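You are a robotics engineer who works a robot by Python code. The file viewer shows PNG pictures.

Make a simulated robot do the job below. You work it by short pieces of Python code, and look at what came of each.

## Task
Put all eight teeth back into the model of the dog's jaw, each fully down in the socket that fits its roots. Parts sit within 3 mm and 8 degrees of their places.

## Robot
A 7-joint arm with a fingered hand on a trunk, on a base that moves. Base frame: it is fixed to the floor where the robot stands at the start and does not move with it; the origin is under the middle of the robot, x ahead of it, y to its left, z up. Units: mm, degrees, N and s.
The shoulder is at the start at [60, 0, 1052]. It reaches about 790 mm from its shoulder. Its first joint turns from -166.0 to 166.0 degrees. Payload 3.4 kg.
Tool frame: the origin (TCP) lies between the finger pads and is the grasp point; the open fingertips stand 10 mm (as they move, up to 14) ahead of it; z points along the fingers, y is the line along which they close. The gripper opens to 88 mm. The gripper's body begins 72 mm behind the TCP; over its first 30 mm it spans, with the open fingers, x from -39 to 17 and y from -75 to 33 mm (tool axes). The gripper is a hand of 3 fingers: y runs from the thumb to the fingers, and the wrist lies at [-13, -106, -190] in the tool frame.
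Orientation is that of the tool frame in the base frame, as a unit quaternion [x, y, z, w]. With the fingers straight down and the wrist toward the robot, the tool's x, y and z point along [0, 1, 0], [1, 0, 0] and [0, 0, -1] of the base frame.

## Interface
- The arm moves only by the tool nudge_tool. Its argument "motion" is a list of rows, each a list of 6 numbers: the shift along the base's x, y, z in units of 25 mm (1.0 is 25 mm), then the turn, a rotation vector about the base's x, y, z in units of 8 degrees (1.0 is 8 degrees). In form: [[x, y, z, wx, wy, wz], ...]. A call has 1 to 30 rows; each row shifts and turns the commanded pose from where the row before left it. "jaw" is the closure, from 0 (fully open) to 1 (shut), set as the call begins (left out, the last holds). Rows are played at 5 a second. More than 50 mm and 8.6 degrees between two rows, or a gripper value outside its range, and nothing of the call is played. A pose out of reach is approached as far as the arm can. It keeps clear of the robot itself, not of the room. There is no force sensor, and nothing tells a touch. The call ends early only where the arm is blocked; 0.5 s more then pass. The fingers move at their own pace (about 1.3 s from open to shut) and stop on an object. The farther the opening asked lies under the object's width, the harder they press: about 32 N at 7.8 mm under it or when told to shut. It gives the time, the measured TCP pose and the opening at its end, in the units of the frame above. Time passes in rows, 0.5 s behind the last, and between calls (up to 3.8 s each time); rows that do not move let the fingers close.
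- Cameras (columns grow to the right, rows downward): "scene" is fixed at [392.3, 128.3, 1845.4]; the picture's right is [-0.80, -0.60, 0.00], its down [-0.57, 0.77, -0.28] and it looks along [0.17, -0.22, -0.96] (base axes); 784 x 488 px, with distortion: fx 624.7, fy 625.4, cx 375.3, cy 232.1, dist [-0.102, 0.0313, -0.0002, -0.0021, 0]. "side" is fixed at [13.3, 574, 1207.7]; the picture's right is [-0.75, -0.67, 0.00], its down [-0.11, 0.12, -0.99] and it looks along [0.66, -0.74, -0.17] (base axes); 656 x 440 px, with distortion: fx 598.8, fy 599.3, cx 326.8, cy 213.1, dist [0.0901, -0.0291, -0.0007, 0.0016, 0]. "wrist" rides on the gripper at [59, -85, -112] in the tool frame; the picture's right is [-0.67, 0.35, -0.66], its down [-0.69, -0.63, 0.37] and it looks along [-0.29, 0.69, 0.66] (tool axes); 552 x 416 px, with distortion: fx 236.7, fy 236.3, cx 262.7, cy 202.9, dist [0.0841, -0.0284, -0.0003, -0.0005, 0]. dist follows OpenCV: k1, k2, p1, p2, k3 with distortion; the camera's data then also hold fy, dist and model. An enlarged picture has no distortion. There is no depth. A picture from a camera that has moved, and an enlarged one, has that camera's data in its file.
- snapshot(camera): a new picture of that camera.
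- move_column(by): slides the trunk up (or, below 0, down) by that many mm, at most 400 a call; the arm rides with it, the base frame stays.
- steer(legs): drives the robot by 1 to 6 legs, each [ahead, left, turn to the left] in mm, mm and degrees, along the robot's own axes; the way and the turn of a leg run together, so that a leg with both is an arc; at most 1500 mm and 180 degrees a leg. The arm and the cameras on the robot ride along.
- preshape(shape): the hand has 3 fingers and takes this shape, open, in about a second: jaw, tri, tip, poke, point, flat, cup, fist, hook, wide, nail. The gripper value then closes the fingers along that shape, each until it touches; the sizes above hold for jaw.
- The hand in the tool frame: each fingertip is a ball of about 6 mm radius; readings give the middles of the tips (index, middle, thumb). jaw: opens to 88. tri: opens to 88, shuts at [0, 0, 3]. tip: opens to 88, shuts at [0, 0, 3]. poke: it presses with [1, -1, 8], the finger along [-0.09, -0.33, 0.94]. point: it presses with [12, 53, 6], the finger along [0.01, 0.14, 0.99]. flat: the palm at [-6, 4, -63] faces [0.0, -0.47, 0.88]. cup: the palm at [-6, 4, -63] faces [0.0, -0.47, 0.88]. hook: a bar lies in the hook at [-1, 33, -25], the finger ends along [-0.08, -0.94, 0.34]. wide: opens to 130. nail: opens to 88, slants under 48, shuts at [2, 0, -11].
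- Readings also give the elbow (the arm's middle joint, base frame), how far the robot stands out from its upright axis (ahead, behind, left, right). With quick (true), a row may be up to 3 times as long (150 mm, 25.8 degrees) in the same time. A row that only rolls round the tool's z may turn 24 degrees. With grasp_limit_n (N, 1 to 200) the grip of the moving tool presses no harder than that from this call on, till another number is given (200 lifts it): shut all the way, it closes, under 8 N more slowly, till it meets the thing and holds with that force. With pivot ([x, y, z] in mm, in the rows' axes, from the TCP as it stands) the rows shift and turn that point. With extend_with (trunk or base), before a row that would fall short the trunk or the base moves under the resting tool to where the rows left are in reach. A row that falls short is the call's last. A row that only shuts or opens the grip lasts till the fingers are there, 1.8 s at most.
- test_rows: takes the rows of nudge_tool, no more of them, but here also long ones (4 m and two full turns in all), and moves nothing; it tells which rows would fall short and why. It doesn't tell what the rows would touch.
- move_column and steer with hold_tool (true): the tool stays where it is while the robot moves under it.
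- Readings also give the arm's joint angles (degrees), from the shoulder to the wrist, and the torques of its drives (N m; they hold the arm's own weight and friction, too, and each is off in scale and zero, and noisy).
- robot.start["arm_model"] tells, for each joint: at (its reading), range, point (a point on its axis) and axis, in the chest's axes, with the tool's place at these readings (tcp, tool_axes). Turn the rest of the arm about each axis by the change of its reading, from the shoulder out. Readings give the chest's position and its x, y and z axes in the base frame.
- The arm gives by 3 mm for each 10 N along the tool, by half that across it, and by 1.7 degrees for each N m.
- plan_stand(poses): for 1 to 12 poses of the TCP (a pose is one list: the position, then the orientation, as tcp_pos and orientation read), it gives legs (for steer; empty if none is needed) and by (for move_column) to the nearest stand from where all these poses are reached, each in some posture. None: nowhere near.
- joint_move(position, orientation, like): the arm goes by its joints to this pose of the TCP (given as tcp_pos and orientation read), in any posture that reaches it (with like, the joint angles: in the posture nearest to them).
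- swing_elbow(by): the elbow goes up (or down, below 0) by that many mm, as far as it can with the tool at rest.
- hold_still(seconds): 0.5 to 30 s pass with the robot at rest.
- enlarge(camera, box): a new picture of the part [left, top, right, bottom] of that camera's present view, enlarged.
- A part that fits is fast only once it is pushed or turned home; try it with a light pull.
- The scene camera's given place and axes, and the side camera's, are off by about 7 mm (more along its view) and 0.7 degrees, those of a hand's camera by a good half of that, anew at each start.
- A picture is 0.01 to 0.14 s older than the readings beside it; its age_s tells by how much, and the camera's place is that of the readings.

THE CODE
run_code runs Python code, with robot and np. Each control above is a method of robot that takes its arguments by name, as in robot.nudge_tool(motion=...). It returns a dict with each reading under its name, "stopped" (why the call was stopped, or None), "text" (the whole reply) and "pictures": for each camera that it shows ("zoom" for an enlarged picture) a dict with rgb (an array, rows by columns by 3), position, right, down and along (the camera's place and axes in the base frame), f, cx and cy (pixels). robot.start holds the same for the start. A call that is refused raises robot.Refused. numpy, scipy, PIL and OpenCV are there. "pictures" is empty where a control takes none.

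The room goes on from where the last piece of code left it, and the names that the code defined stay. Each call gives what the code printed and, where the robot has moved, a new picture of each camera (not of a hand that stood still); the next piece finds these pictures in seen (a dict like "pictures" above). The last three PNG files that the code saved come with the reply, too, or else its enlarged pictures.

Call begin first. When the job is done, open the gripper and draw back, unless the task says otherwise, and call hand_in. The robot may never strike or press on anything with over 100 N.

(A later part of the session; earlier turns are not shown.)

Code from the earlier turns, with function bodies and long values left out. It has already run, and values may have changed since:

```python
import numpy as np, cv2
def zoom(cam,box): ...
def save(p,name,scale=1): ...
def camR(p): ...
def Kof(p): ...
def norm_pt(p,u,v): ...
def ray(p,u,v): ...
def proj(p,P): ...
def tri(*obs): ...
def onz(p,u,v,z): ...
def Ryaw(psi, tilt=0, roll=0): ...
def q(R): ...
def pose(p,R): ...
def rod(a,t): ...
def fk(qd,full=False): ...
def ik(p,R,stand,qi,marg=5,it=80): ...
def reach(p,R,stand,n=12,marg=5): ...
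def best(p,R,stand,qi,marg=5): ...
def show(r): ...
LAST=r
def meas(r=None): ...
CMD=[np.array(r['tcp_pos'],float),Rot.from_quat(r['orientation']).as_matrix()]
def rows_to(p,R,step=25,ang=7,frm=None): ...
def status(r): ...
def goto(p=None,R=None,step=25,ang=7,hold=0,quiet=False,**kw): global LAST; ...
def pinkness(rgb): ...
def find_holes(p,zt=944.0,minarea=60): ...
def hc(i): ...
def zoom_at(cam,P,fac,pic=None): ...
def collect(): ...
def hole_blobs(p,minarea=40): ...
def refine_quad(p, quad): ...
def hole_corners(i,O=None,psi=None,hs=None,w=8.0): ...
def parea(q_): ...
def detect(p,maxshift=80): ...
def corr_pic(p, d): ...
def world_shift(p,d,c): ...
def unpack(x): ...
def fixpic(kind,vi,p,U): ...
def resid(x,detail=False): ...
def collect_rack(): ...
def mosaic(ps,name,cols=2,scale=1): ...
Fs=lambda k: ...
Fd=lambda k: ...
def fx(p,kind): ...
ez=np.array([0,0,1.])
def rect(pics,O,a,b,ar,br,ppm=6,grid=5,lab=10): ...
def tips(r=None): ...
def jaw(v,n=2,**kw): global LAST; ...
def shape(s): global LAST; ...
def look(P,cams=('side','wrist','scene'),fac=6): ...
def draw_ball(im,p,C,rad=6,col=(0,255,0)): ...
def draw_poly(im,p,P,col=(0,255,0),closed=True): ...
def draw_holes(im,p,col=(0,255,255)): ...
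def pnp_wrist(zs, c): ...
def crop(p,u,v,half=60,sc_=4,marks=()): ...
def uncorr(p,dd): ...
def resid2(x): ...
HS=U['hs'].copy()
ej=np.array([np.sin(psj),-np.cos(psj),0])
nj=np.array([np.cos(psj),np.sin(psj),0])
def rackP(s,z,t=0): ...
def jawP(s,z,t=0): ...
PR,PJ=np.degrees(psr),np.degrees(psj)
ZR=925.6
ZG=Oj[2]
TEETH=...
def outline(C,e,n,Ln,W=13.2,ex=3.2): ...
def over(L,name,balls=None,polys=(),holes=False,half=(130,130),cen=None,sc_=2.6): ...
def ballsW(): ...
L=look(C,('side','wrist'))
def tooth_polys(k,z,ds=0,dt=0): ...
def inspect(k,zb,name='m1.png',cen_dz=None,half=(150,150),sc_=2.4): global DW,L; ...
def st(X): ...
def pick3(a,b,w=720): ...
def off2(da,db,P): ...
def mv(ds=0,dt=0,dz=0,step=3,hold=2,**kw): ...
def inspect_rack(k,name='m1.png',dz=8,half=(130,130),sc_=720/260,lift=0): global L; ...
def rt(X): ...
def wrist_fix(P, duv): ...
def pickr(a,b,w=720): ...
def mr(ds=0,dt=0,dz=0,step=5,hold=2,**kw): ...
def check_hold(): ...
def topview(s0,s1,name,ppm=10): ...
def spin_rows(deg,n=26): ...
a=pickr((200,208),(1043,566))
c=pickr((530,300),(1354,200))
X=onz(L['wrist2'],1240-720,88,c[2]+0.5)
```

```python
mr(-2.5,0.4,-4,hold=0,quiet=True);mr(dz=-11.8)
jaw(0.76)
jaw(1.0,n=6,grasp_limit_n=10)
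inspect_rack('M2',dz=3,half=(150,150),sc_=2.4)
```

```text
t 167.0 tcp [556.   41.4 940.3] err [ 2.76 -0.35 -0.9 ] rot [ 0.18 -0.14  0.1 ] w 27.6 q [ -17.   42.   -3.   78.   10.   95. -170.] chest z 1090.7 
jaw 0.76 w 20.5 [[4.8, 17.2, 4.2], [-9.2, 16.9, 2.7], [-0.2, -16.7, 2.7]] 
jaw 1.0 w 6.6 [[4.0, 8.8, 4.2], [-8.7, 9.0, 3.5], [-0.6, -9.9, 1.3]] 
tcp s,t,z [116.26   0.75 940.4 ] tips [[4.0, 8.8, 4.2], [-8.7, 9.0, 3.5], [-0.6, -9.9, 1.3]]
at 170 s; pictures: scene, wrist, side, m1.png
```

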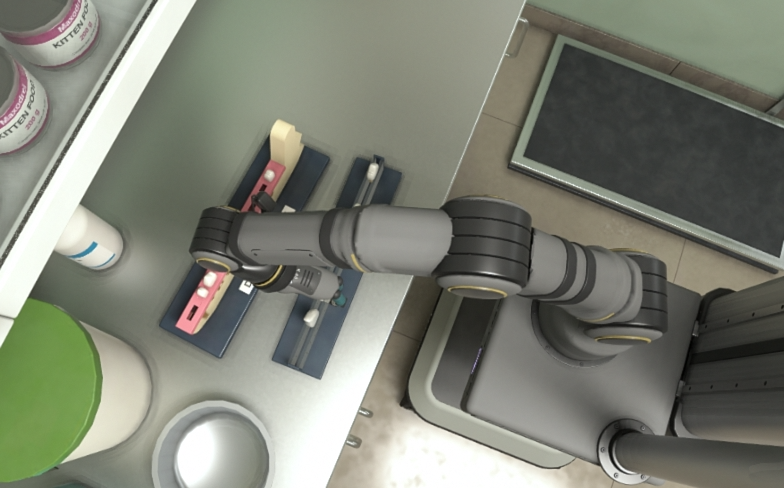

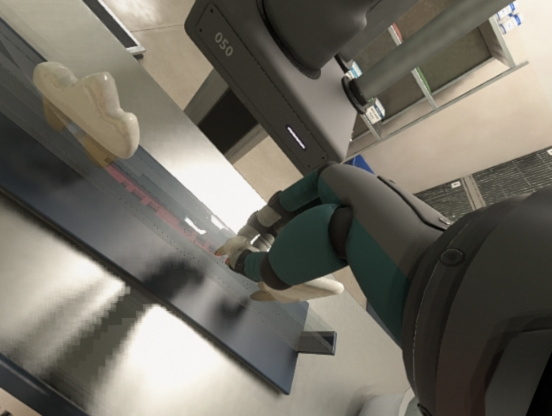

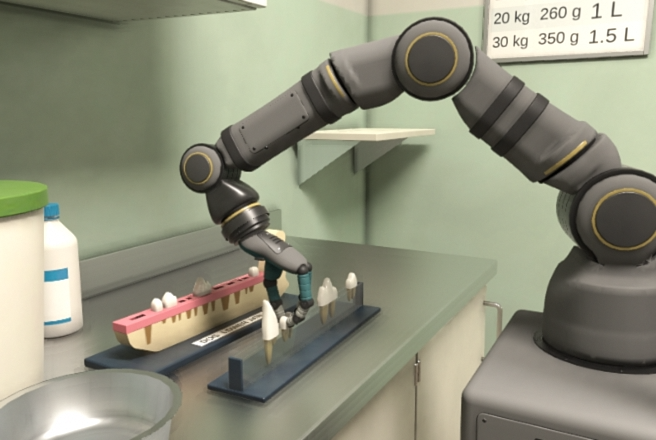

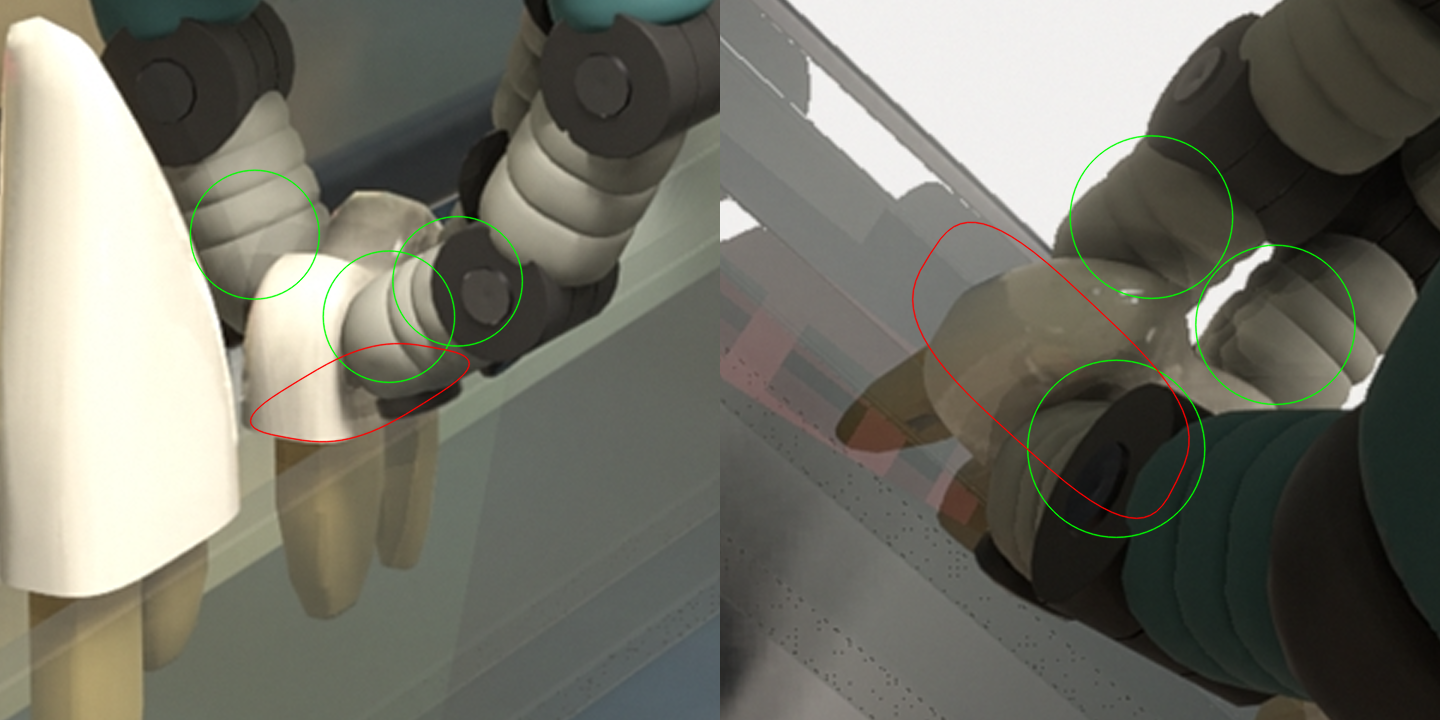

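```python
mr(dz=24,hold=0,quiet=True);mr(dz=1030-CMD[0][2],step=12,hold=0);check_hold()
for a in (120,60,0):
    goto(None,Ryaw(PR+a),ang=5);check_hold()
goto(jawP(238.4-1.8,1020)-[3,0,0],Ryaw(PJ),step=18,quiet=True)
goto(jawP(238.4-1.8,ZG+19+6+15)-[3,0,0],step=8,hold=2)
inspect('M2',ZG+25,half=(140,140),sc_=720/280)
```

```text
t 173.3 tcp [ 555.5   42.  1028.6] err [ 2.26  0.25 -1.4 ] rot [ 0.11 -0.23  0.1 ] w 6.2 q [ -16.   35.   -2.   73.    9.  108. -168.] chest z 1090.7 
t 176.0 tcp [ 554.6   40.9 1029.3] err [ 1.36 -0.85 -0.7 ] rot [-0.04  0.11 -0.09] w 5.9 q [ -11.   24.  -10.   91.   35.   88. -129.] chest z 1090.9 
t 178.9 tcp [ 554.6   41.4 1029.4] err [ 1.36 -0.35 -0.6 ] rot [-0.01 -0.11  0.14] w 4.1 q [-14.   2. -13. 120.  45.  48. -88.] chest z 1090.9 
t 181.8 tcp [ 554.3   41.  1029.5] err [ 1.06 -0.75 -0.5 ] rot [-0.16 -0.02  0.17] w 4.1 q [  5. -10.  23. 131. -17.  24.  31.] chest z 1090.9 
t 185.8 tcp [722.1 -23.1 984.1] err [2.44 0.72 0.32] rot [ 0.16  0.01 -0.11] w 4.1 q [ 11.  22.  12. 103. -18.  19.  18.] chest z 1090.9 
pnp [ 1.67 -0.38  0.98 -0.02 -0.01  0.02] 2 true-cmd [4.11 0.34 1.3 ]
at 186 s; pictures: scene, wrist, side, m1.png
```

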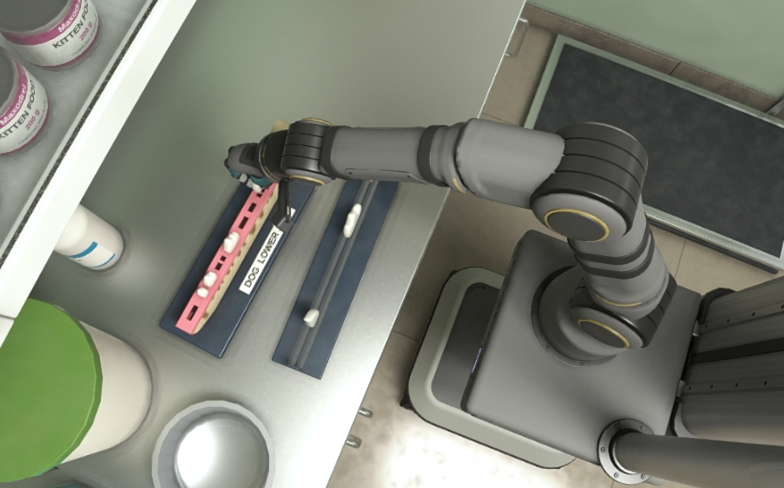

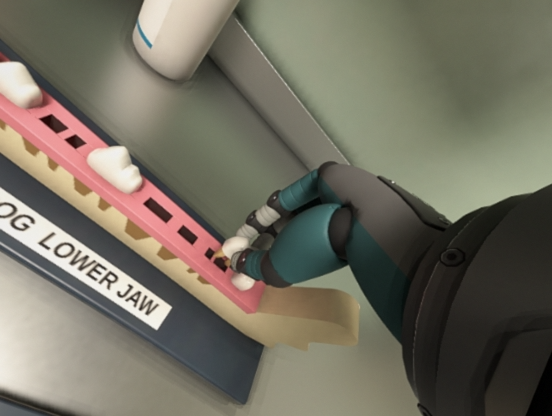

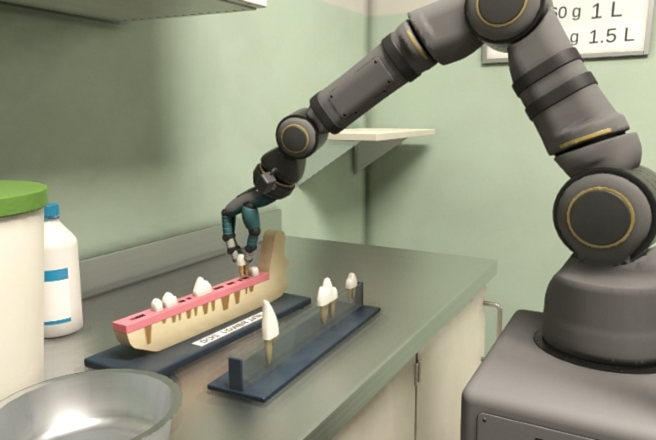

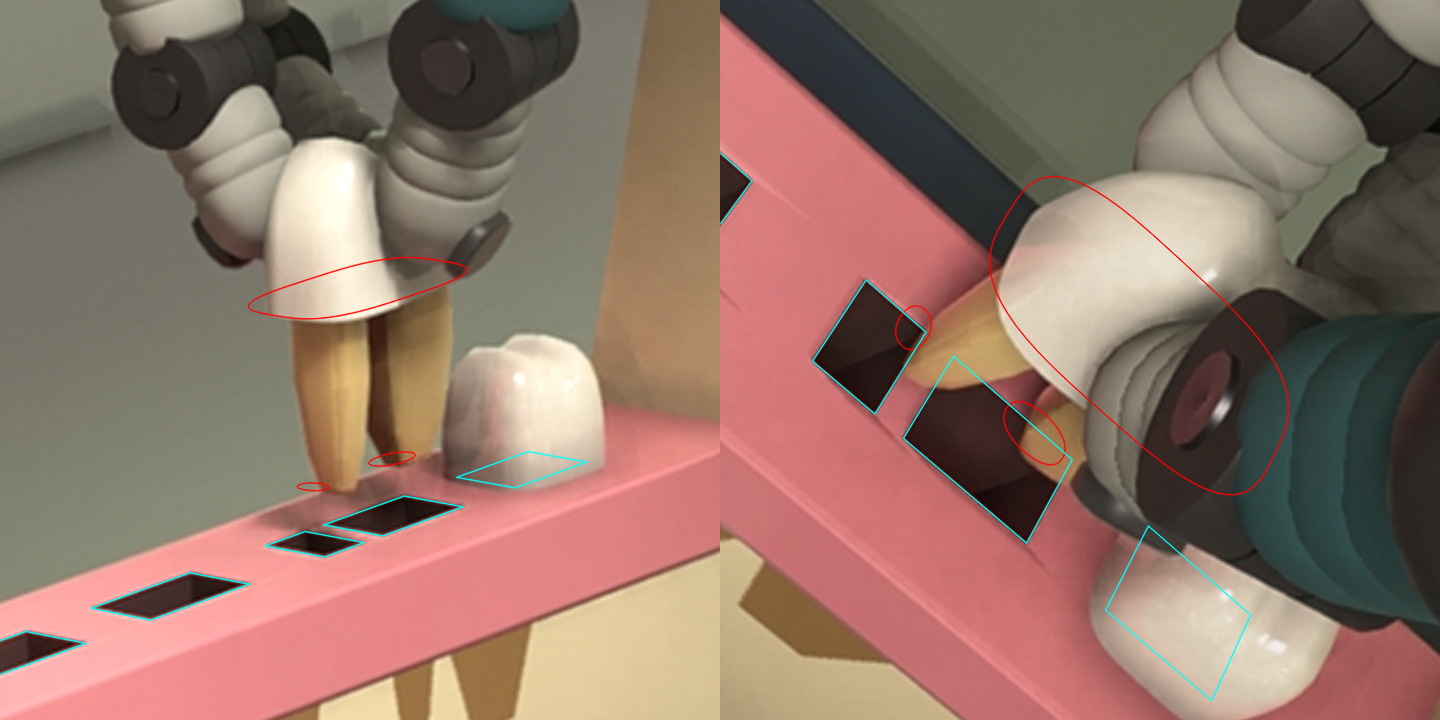

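```python
print(HS[[10,11]].mean(1),tips())
a=pick3((337,488),(924,366));b=pick3((407,461),(1050,452))
d2=off2((18,4),(9,25),jawP(228,ZG+25))
print('yaw',np.degrees(np.arctan2(b[1]-a[1],b[0]-a[0])))
```

```text
[230.56 242.95] [[  5.2   8.7   3.8]
 [ -9.1  10.5   3.8]
 [ -1.6 -10.    3.5]]
s,t,z [232.98  -1.31 949.19] res 0.14
s,t,z [245.2   -0.   949.01] res 0.11
offset s,t,z [ 1.8  -0.65 -0.69] res 0.12
yaw 6.116209126990904
at 186 s; pictures: none, as the robot has not moved
```

```python
goto(CMD[0]+ej*-2.2+nj*0.8+ez*-2,Ryaw(PJ-5.3),ang=2,step=2,hold=3)
inspect('M2',ZG+22.4,half=(140,140),sc_=720/280)
```

```text
t 187.1 tcp [721.3 -22.3 981. ] err [ 1.24 -0.79 -0.78] rot [ 0.16  0.01 -0.  ] w 4.5 q [  3.  22.   5. 103. -23.  20.  29.] chest z 1090.9 
pnp [ 2.49 -0.05  0.16 -0.02 -0.02  0.02] 2 true-cmd [ 3.73 -0.84 -0.62]
at 187 s; pictures: scene, wrist, side, m1.png
```

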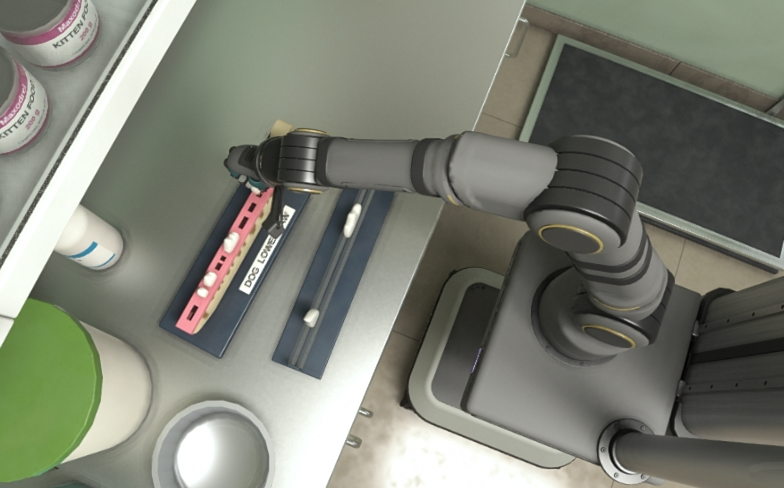

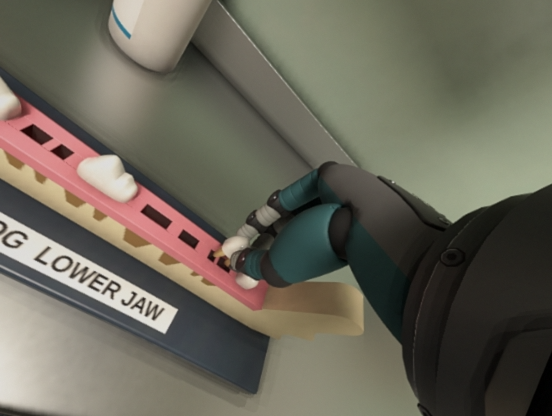

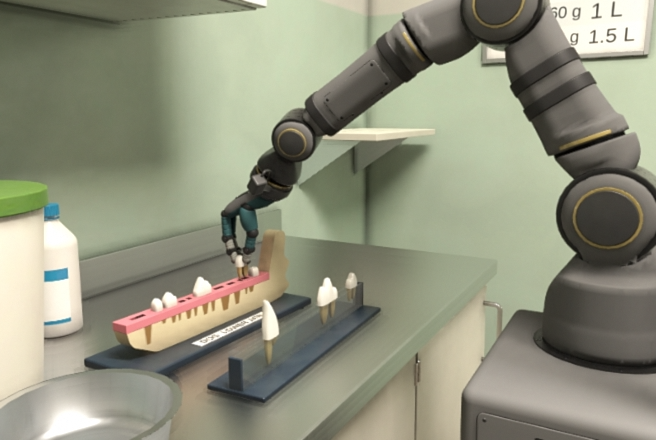

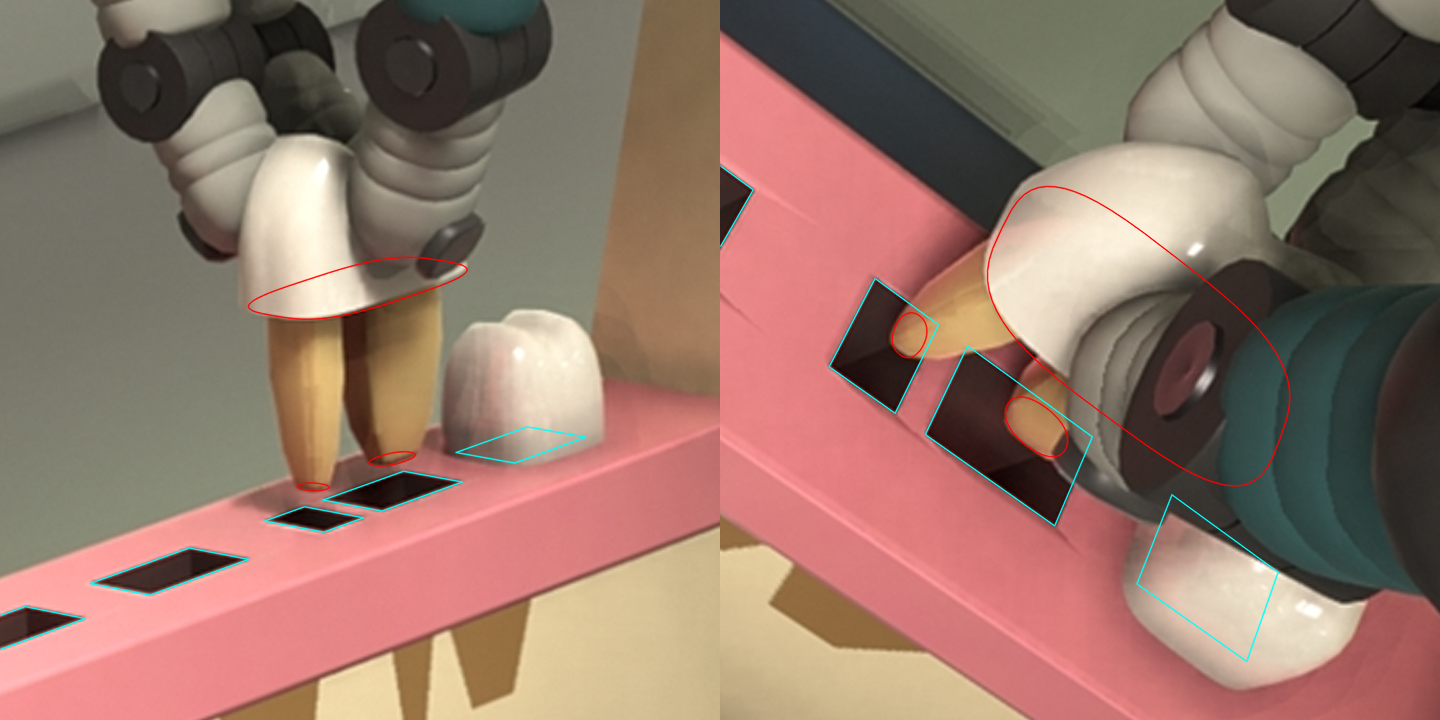

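```python
mv(0,-0.3,-12,step=2.5)
inspect('M2',ZG+10.4,half=(140,140),sc_=720/280,cen_dz=2)
```

```text
t 188.8 tcp [720.7 -23.7 969.4] err [ 0.94 -2.13 -0.38] rot [ 0.08 -0.08 -0.  ] w 4.5 q [  2.  23.   3. 104. -24.  18.  31.] chest z 1090.9 
pnp [ 2.22 -0.5   1.22 -0.04 -0.01  0.03] 2 true-cmd [ 3.16 -2.63  0.85]
at 189 s; pictures: scene, wrist, side, m1.png
```

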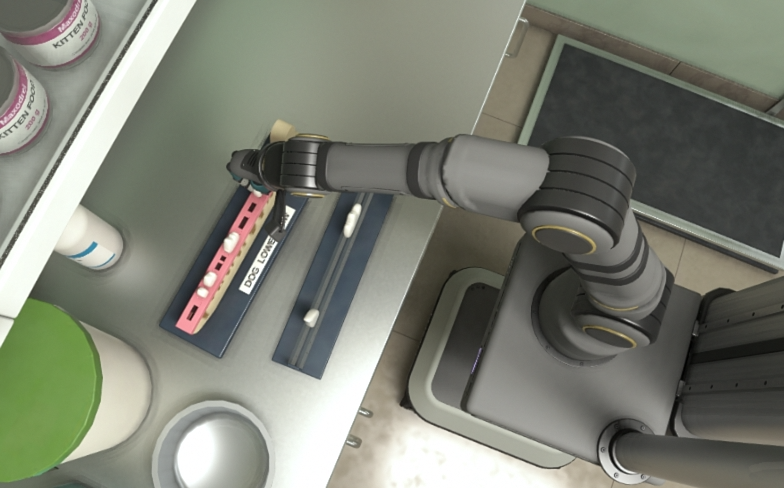

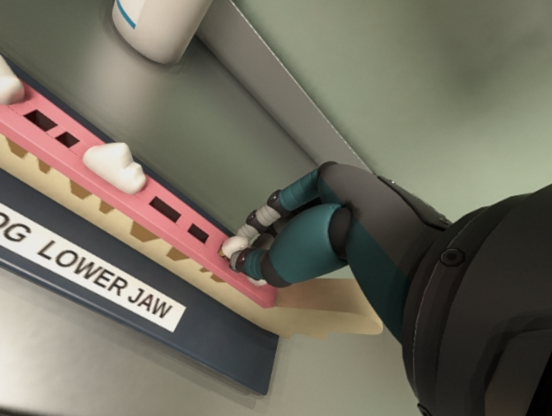

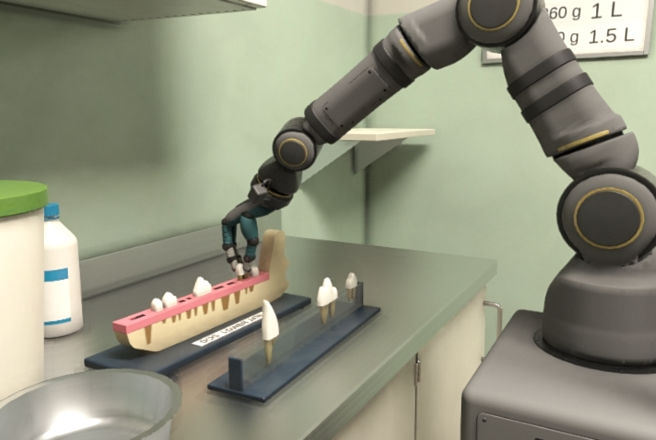

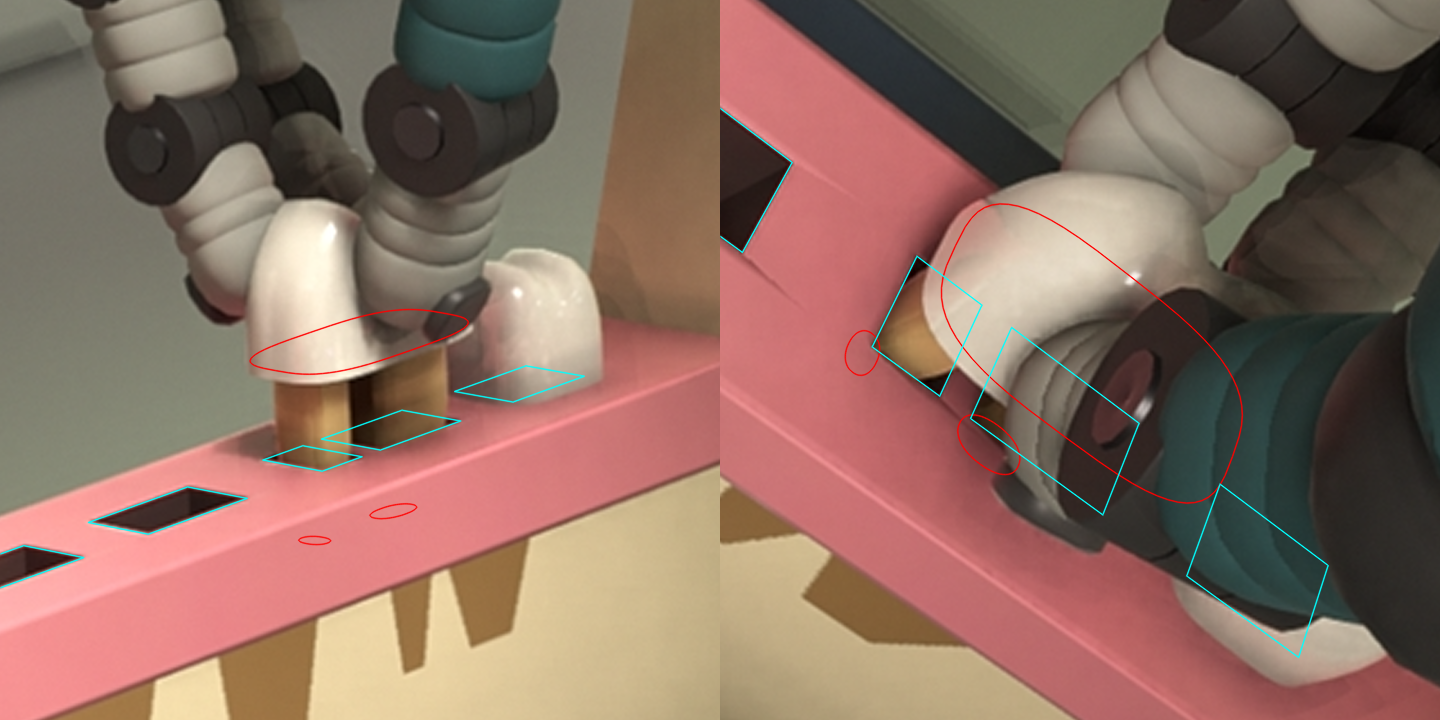

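```python
d=off2((0,10),(-15,5),jawP(228,ZG+10.4))
mv(0.2,0.2,-(10.4+d[2]+1.0),step=2)
inspect('M2',ZG,half=(140,140),sc_=720/280,cen_dz=-3)
```

```text
offset s,t,z [-0.47 -0.42 -0.88] res 0.04
t 190.4 tcp [721.  -22.2 960.4] err [ 1.   -0.47  1.15] rot [ 0.08 -0.08 -0.  ] w 4.4 q [  1.  24.   2. 104. -25.  17.  32.] chest z 1090.9 
pnp [ 2.17 -0.39 -0.15 -0.04 -0.    0.02] 2 true-cmd [ 3.18 -0.87  1.  ]
at 190 s; pictures: scene, wrist, side, m1.png
```

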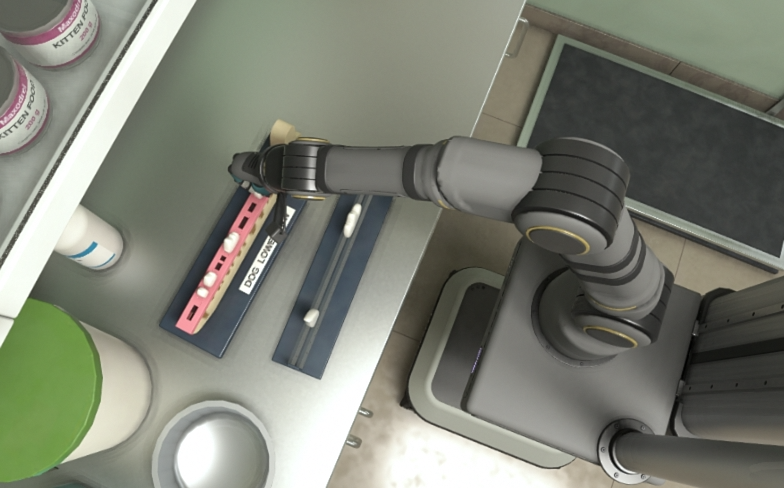

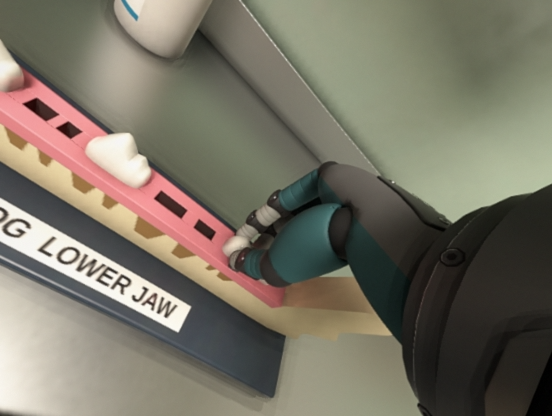

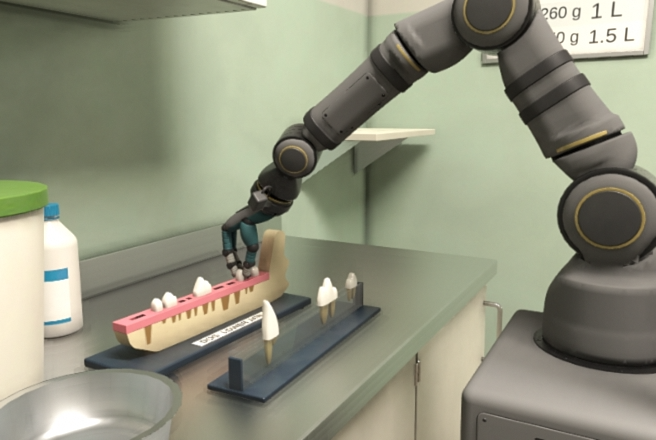

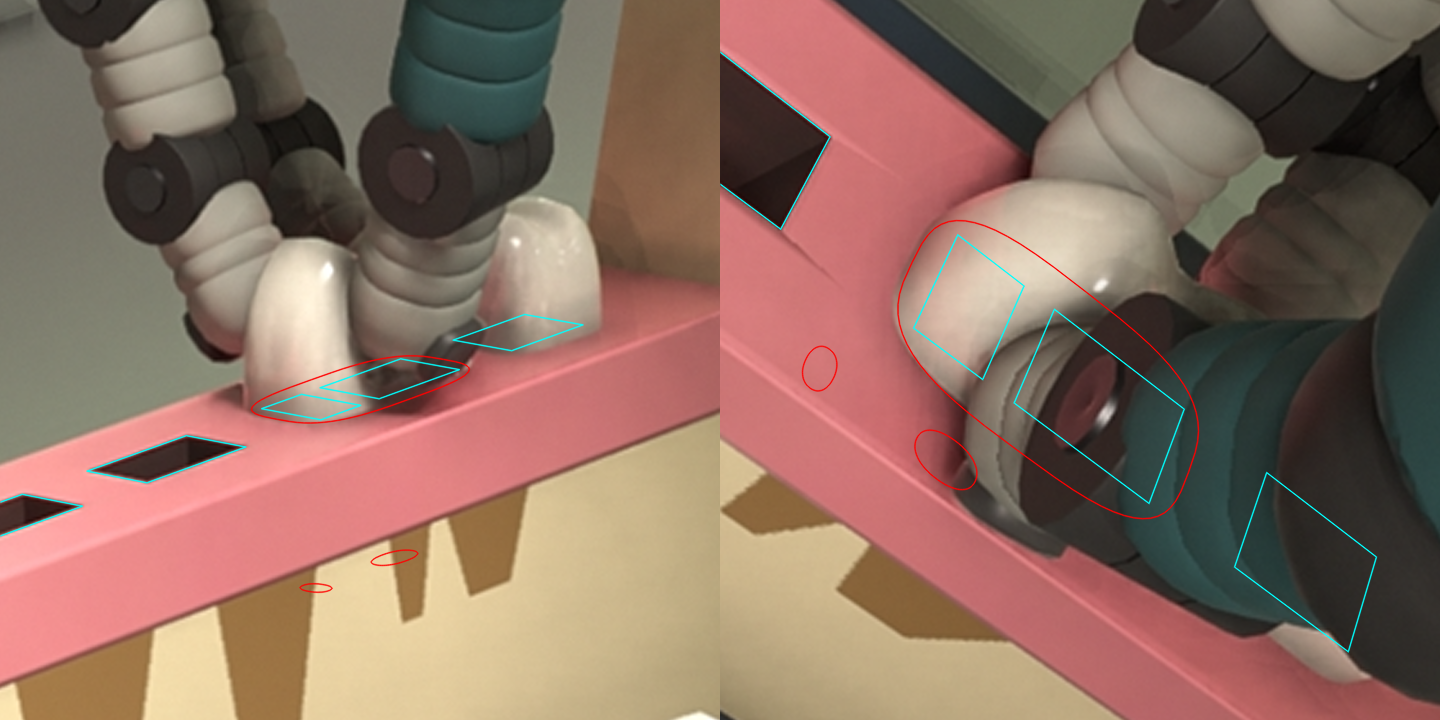

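```python
jaw(0.68,n=3)
mv(dz=30,step=8,hold=0,quiet=True);mv(ds=5,dz=35,step=12,hold=1)
inspect('M2',ZG,'m2.png',cen_dz=-5,half=(120,120),sc_=3)
goto(rackP(234.3-2,1015)-[1.5,-1,0],Ryaw(PR),step=25,quiet=True)
goto(rackP(234.3-2,956)-[1.5,-1,0],step=12,hold=2)
inspect_rack('M1',dz=14,half=(180,180),sc_=2)
```

```text
jaw 0.68 w 26.6 [[5.6, 20.0, 3.2], [-8.6, 20.3, 4.2], [0.7, -21.0, 3.1]] 
t 194.6 tcp [ 721.   -27.6 1022.9] err [ 0.13 -0.95 -1.35] rot [ 0.08 -0.08 -0.  ] w 26.6 q [  6.  18.   8. 100. -18.  26.  24.] chest z 1090.8 
pnp [ 1.12  0.01  0.66 -0.02 -0.03  0.05] 2 true-cmd [ 1.25 -0.94 -0.69]
t 197.7 tcp [584.8 -71.2 956.1] err [ 0.77 -1.15  0.1 ] rot [-0.07 -0.09  0.1 ] w 26.6 q [  5.  -2.  -0. 139.  36.   7. -42.] chest z 1090.9 
tcp s,t,z [232.26  -0.75 956.1 ] tips [[5.6, 20.0, 3.2], [-8.6, 20.3, 4.2], [0.7, -21.0, 3.1]]
at 198 s; pictures: scene, wrist, side, m2.png, m1.png
```

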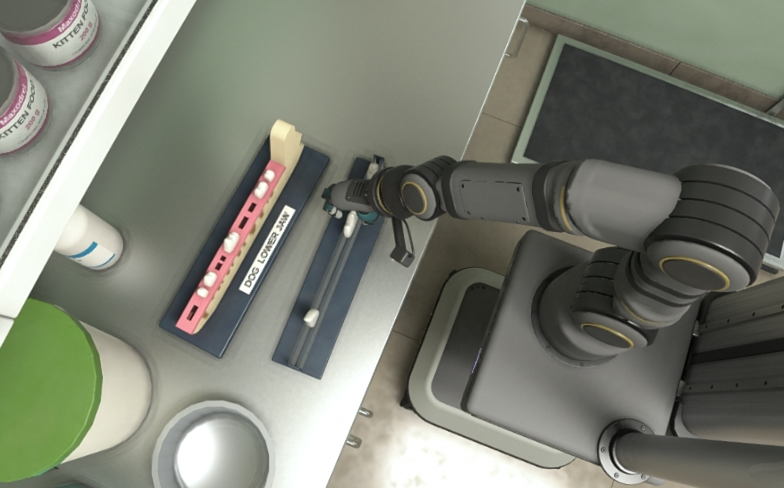

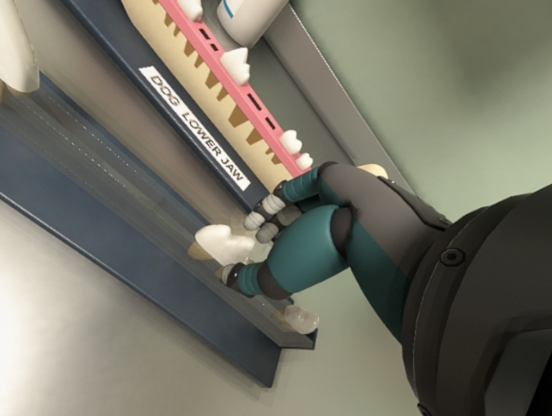

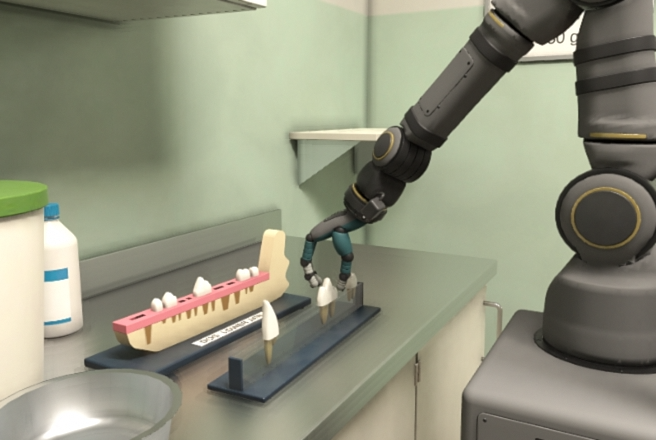

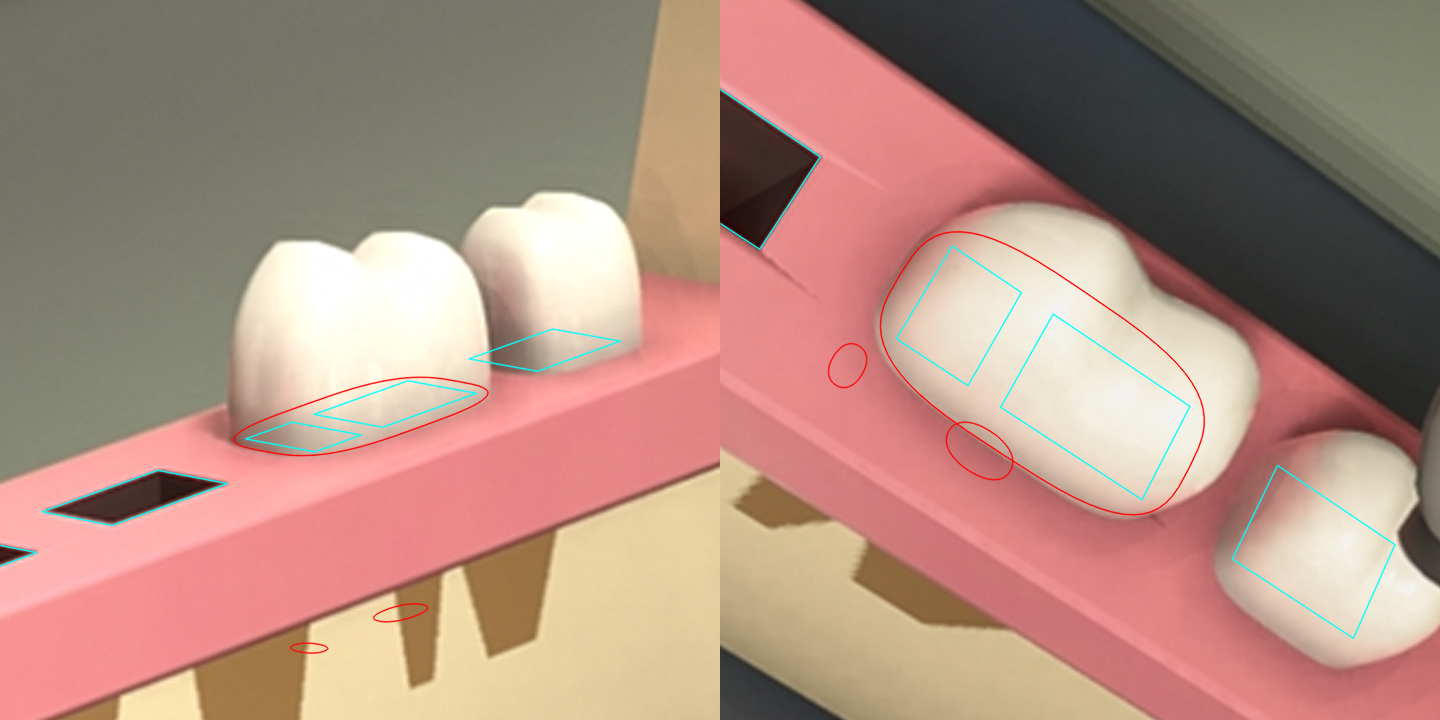

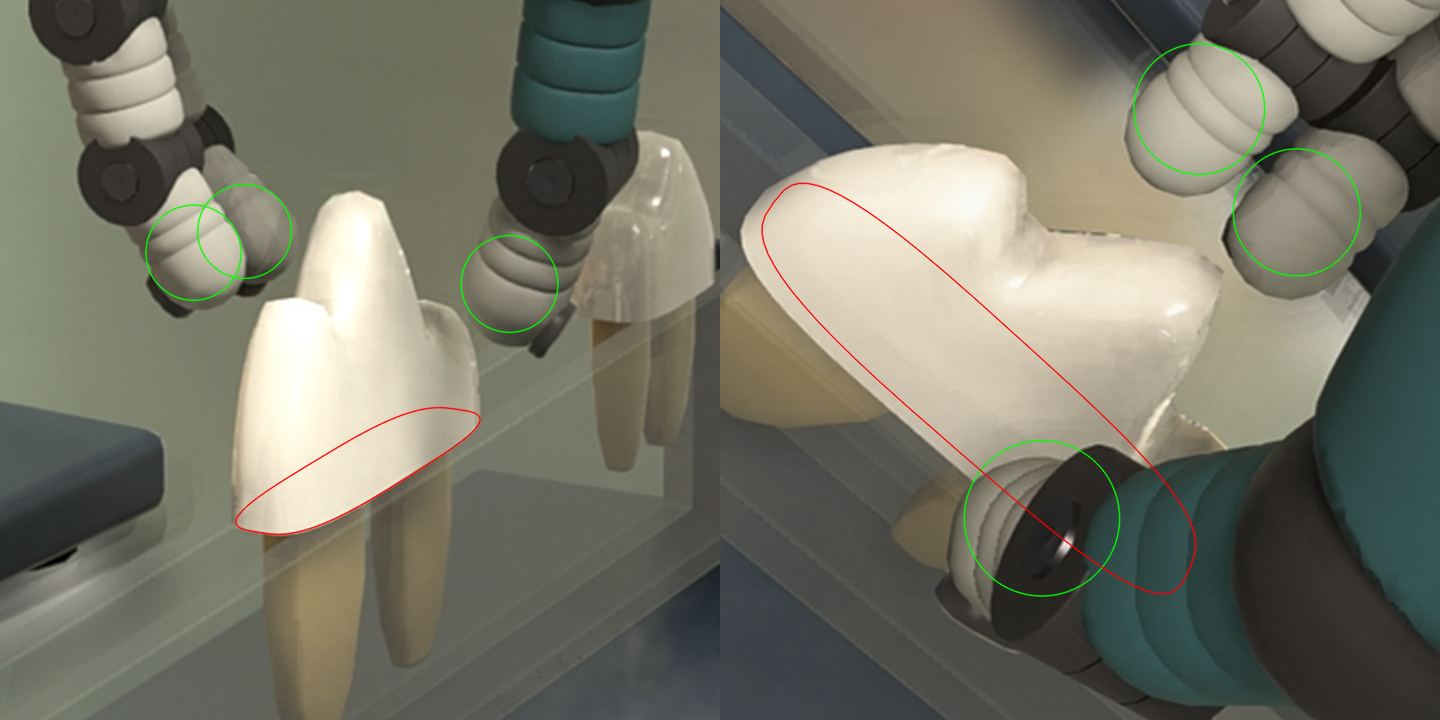

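```python
wrist_fix(rackP(215,ZR),np.array([-20,-3]))
a=pickr((510,298),(1025,542));b=pickr((198,262),(1190,132));c=pickr((248,240),(1287,236))
mt=(a[1]+(b[1]+c[1])/2)/2;mz=(a[2]+(b[2]+c[2])/2)/2;print(mt,mz)
mr(232.5-a[0],-mt*0.7,ZR+10.5-mz)
jaw(0.76)
jaw(1.0,n=6,grasp_limit_n=10)
inspect_rack('M1',dz=3,half=(180,180),sc_=2)
```

```text
wrist shift s,t 1.6921411133851134 1.12301689721424
rack s,t,z [234.3  -21.02 950.17] res 0.43
rack s,t,z [229.73  20.   950.59] res 0.25
rack s,t,z [244.07  20.37 949.59] res 0.4
-0.4186228443325728 950.1298467670558
t 199.6 tcp [585.  -67.2 939.7] err [ 1.16  1.03 -2.27] rot [0.07 0.09 0.01] w 26.6 q [  6.   1.   1. 140.  58.   4. -63.] chest z 1090.9 
jaw 0.76 w 19.2 [[5.0, 15.6, 4.6], [-9.5, 16.3, 3.9], [0.1, -15.3, 1.9]] 
jaw 1.0 w 8.2 [[4.5, 8.0, 3.4], [-9.5, 8.7, 3.5], [-0.2, -10.7, 1.8]] 
tcp s,t,z [228.28   0.65 939.8 ] tips [[4.5, 8.0, 3.4], [-9.5, 8.7, 3.5], [-0.2, -10.7, 1.8]]
at 203 s; pictures: scene, wrist, side, m1.png
```

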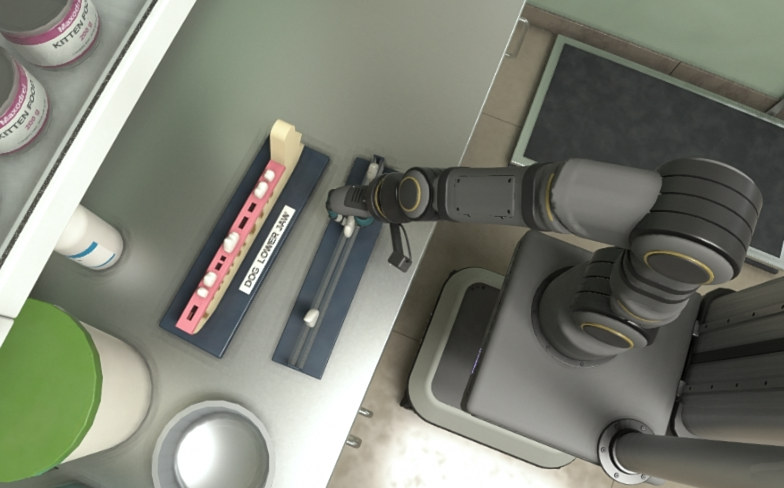

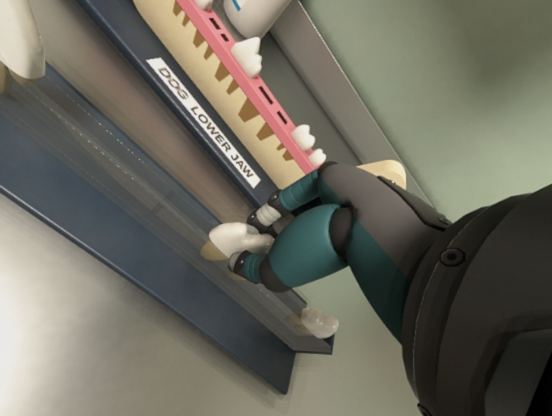

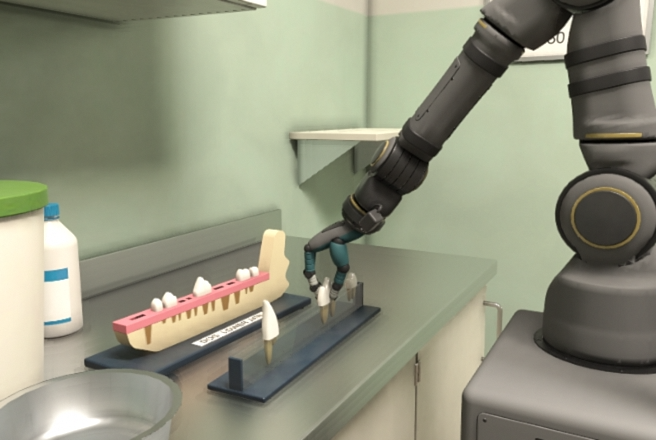

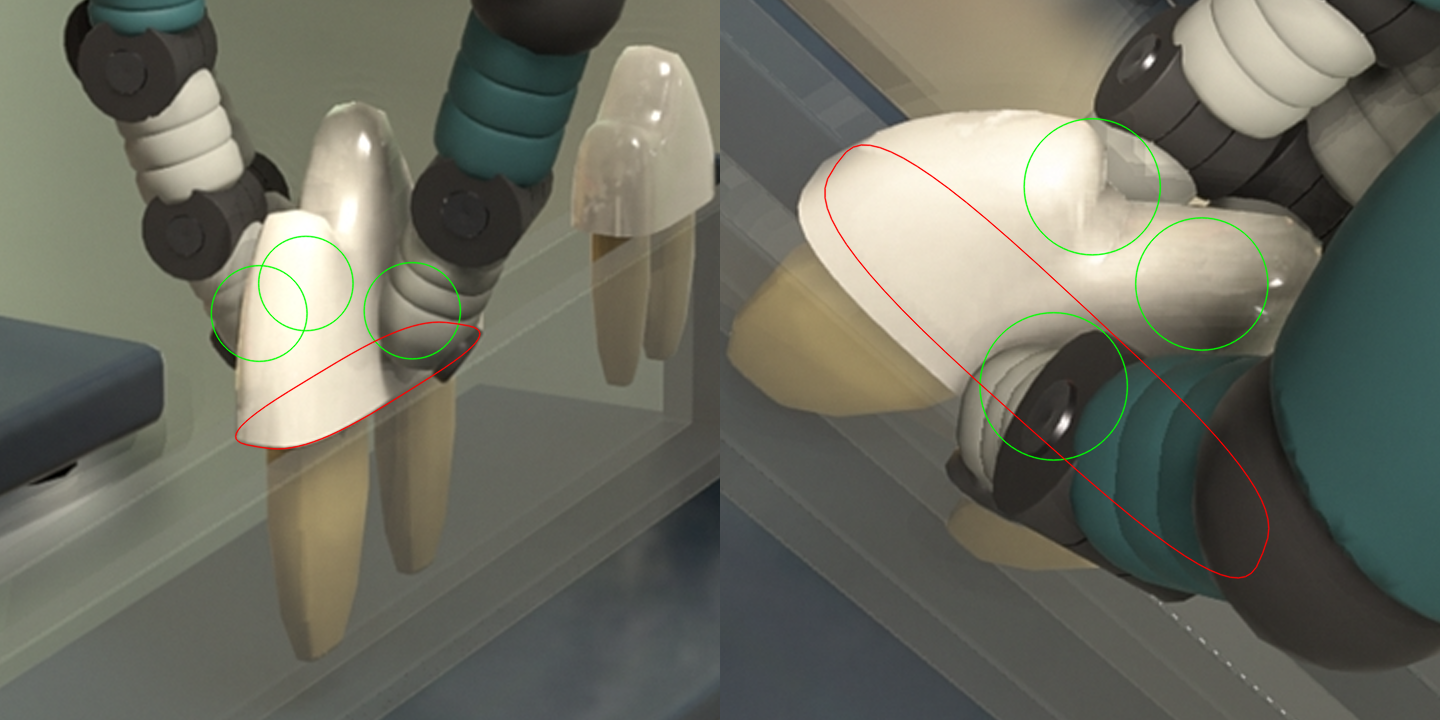

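```python
mr(dz=36,hold=0,quiet=True);mr(dz=1035-CMD[0][2],step=12,hold=0);check_hold()
goto(jawP(193.9-3,1035)-[2.5,0,0],Ryaw(PJ),step=18,quiet=True)
goto(jawP(193.9-3,ZG+31+6+15)-[2.5,0,0],step=8,hold=2)
inspect('M1',ZG+37,half=(180,180),sc_=2,cen_dz=18)
```

```text
t 206.2 tcp [ 583.7  -67.  1033.2] err [-0.14  1.23 -1.8 ] rot [ 0.09 -0.07  0.01] w 7.7 q [ 13. -12.   7. 133.  14.  23. -18.] chest z 1090.8 
t 210.6 tcp [713.2  21.5 994.3] err [ 1.05  0.33 -1.48] rot [0.   0.   0.05] w 7.6 q [  3.  22.  10. 101. -25.  23.  30.] chest z 1090.8 
pnp [ 1.6   0.38  0.22  0.01 -0.02 -0.03] 2 true-cmd [ 2.65  0.7  -1.26]
at 211 s; pictures: scene, wrist, side, m1.png
```

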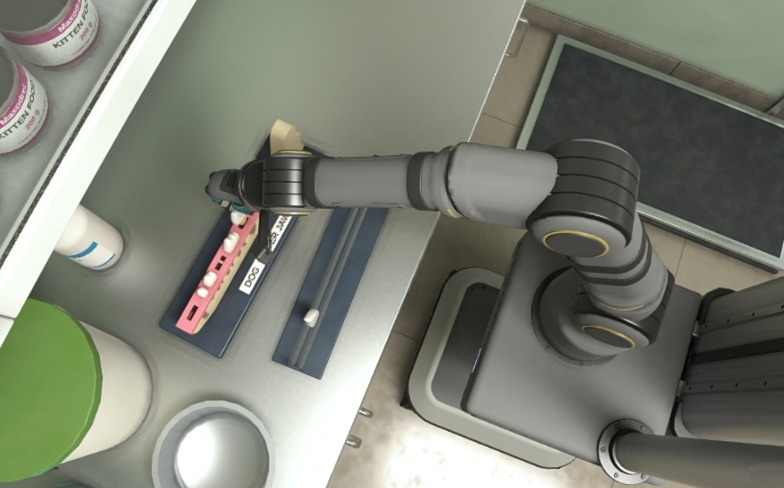

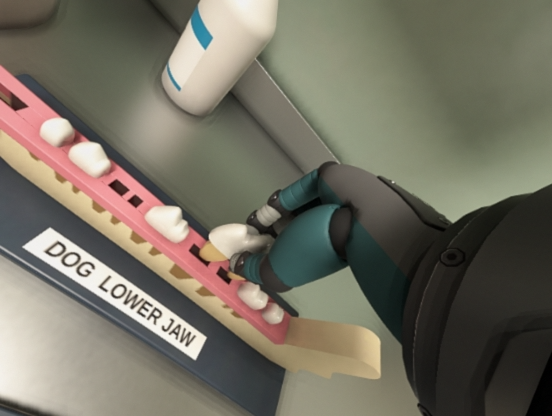

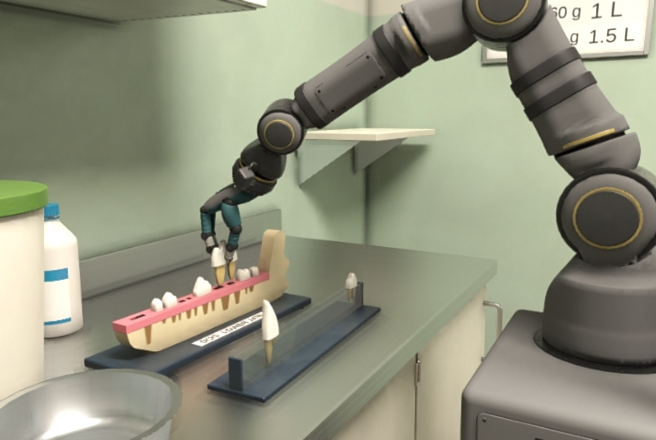

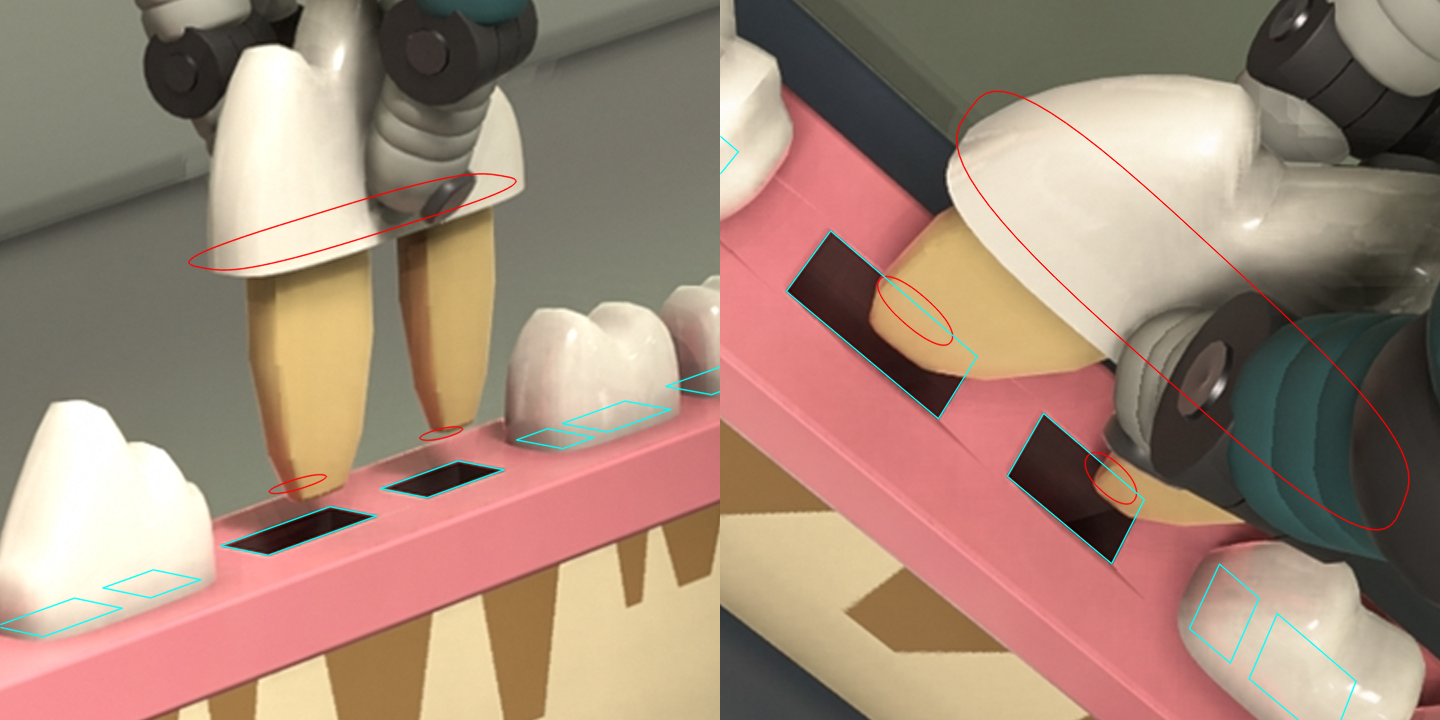

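```python
print(HS[[8,9]].mean(1))
a=pick3((316,494),(908,341));b=pick3((452,426),(1122,490))
d2=off2((18,9),(-10,28),jawP(168,ZG+37))
print('yaw',np.degrees(np.arctan2(b[1]-a[1],b[0]-a[0])))
```

```text
[181.79 208.57]
s,t,z [183.24  -1.95 948.34] res 0.19
s,t,z [210.02  -0.59 950.44] res 0.03
offset s,t,z [ 0.97 -1.98 -1.07] res 0.01
yaw 2.914117960179835
at 211 s; pictures: none, as the robot has not moved
```

```python
goto(CMD[0]+ej*-1.3+nj*1.3+ez*-1,Ryaw(PJ-2.5),ang=2,step=2,hold=2,quiet=True)
mv(dz=-8,step=2.5)
inspect('M1',ZG+27,half=(180,180),sc_=2,cen_dz=12)
```

```text
t 212.8 tcp [714.5  22.1 987.6] err [ 1.29 -0.58  0.82] rot [0.16 0.01 0.12] w 7.5 q [ -1.  23.   7. 101. -28.  22.  35.] chest z 1090.9 
pnp [ 1.93  1.25  0.14  0.01 -0.02 -0.01] 2 true-cmd [3.22 0.67 0.96]
at 213 s; pictures: scene, wrist, side, m1.png
```

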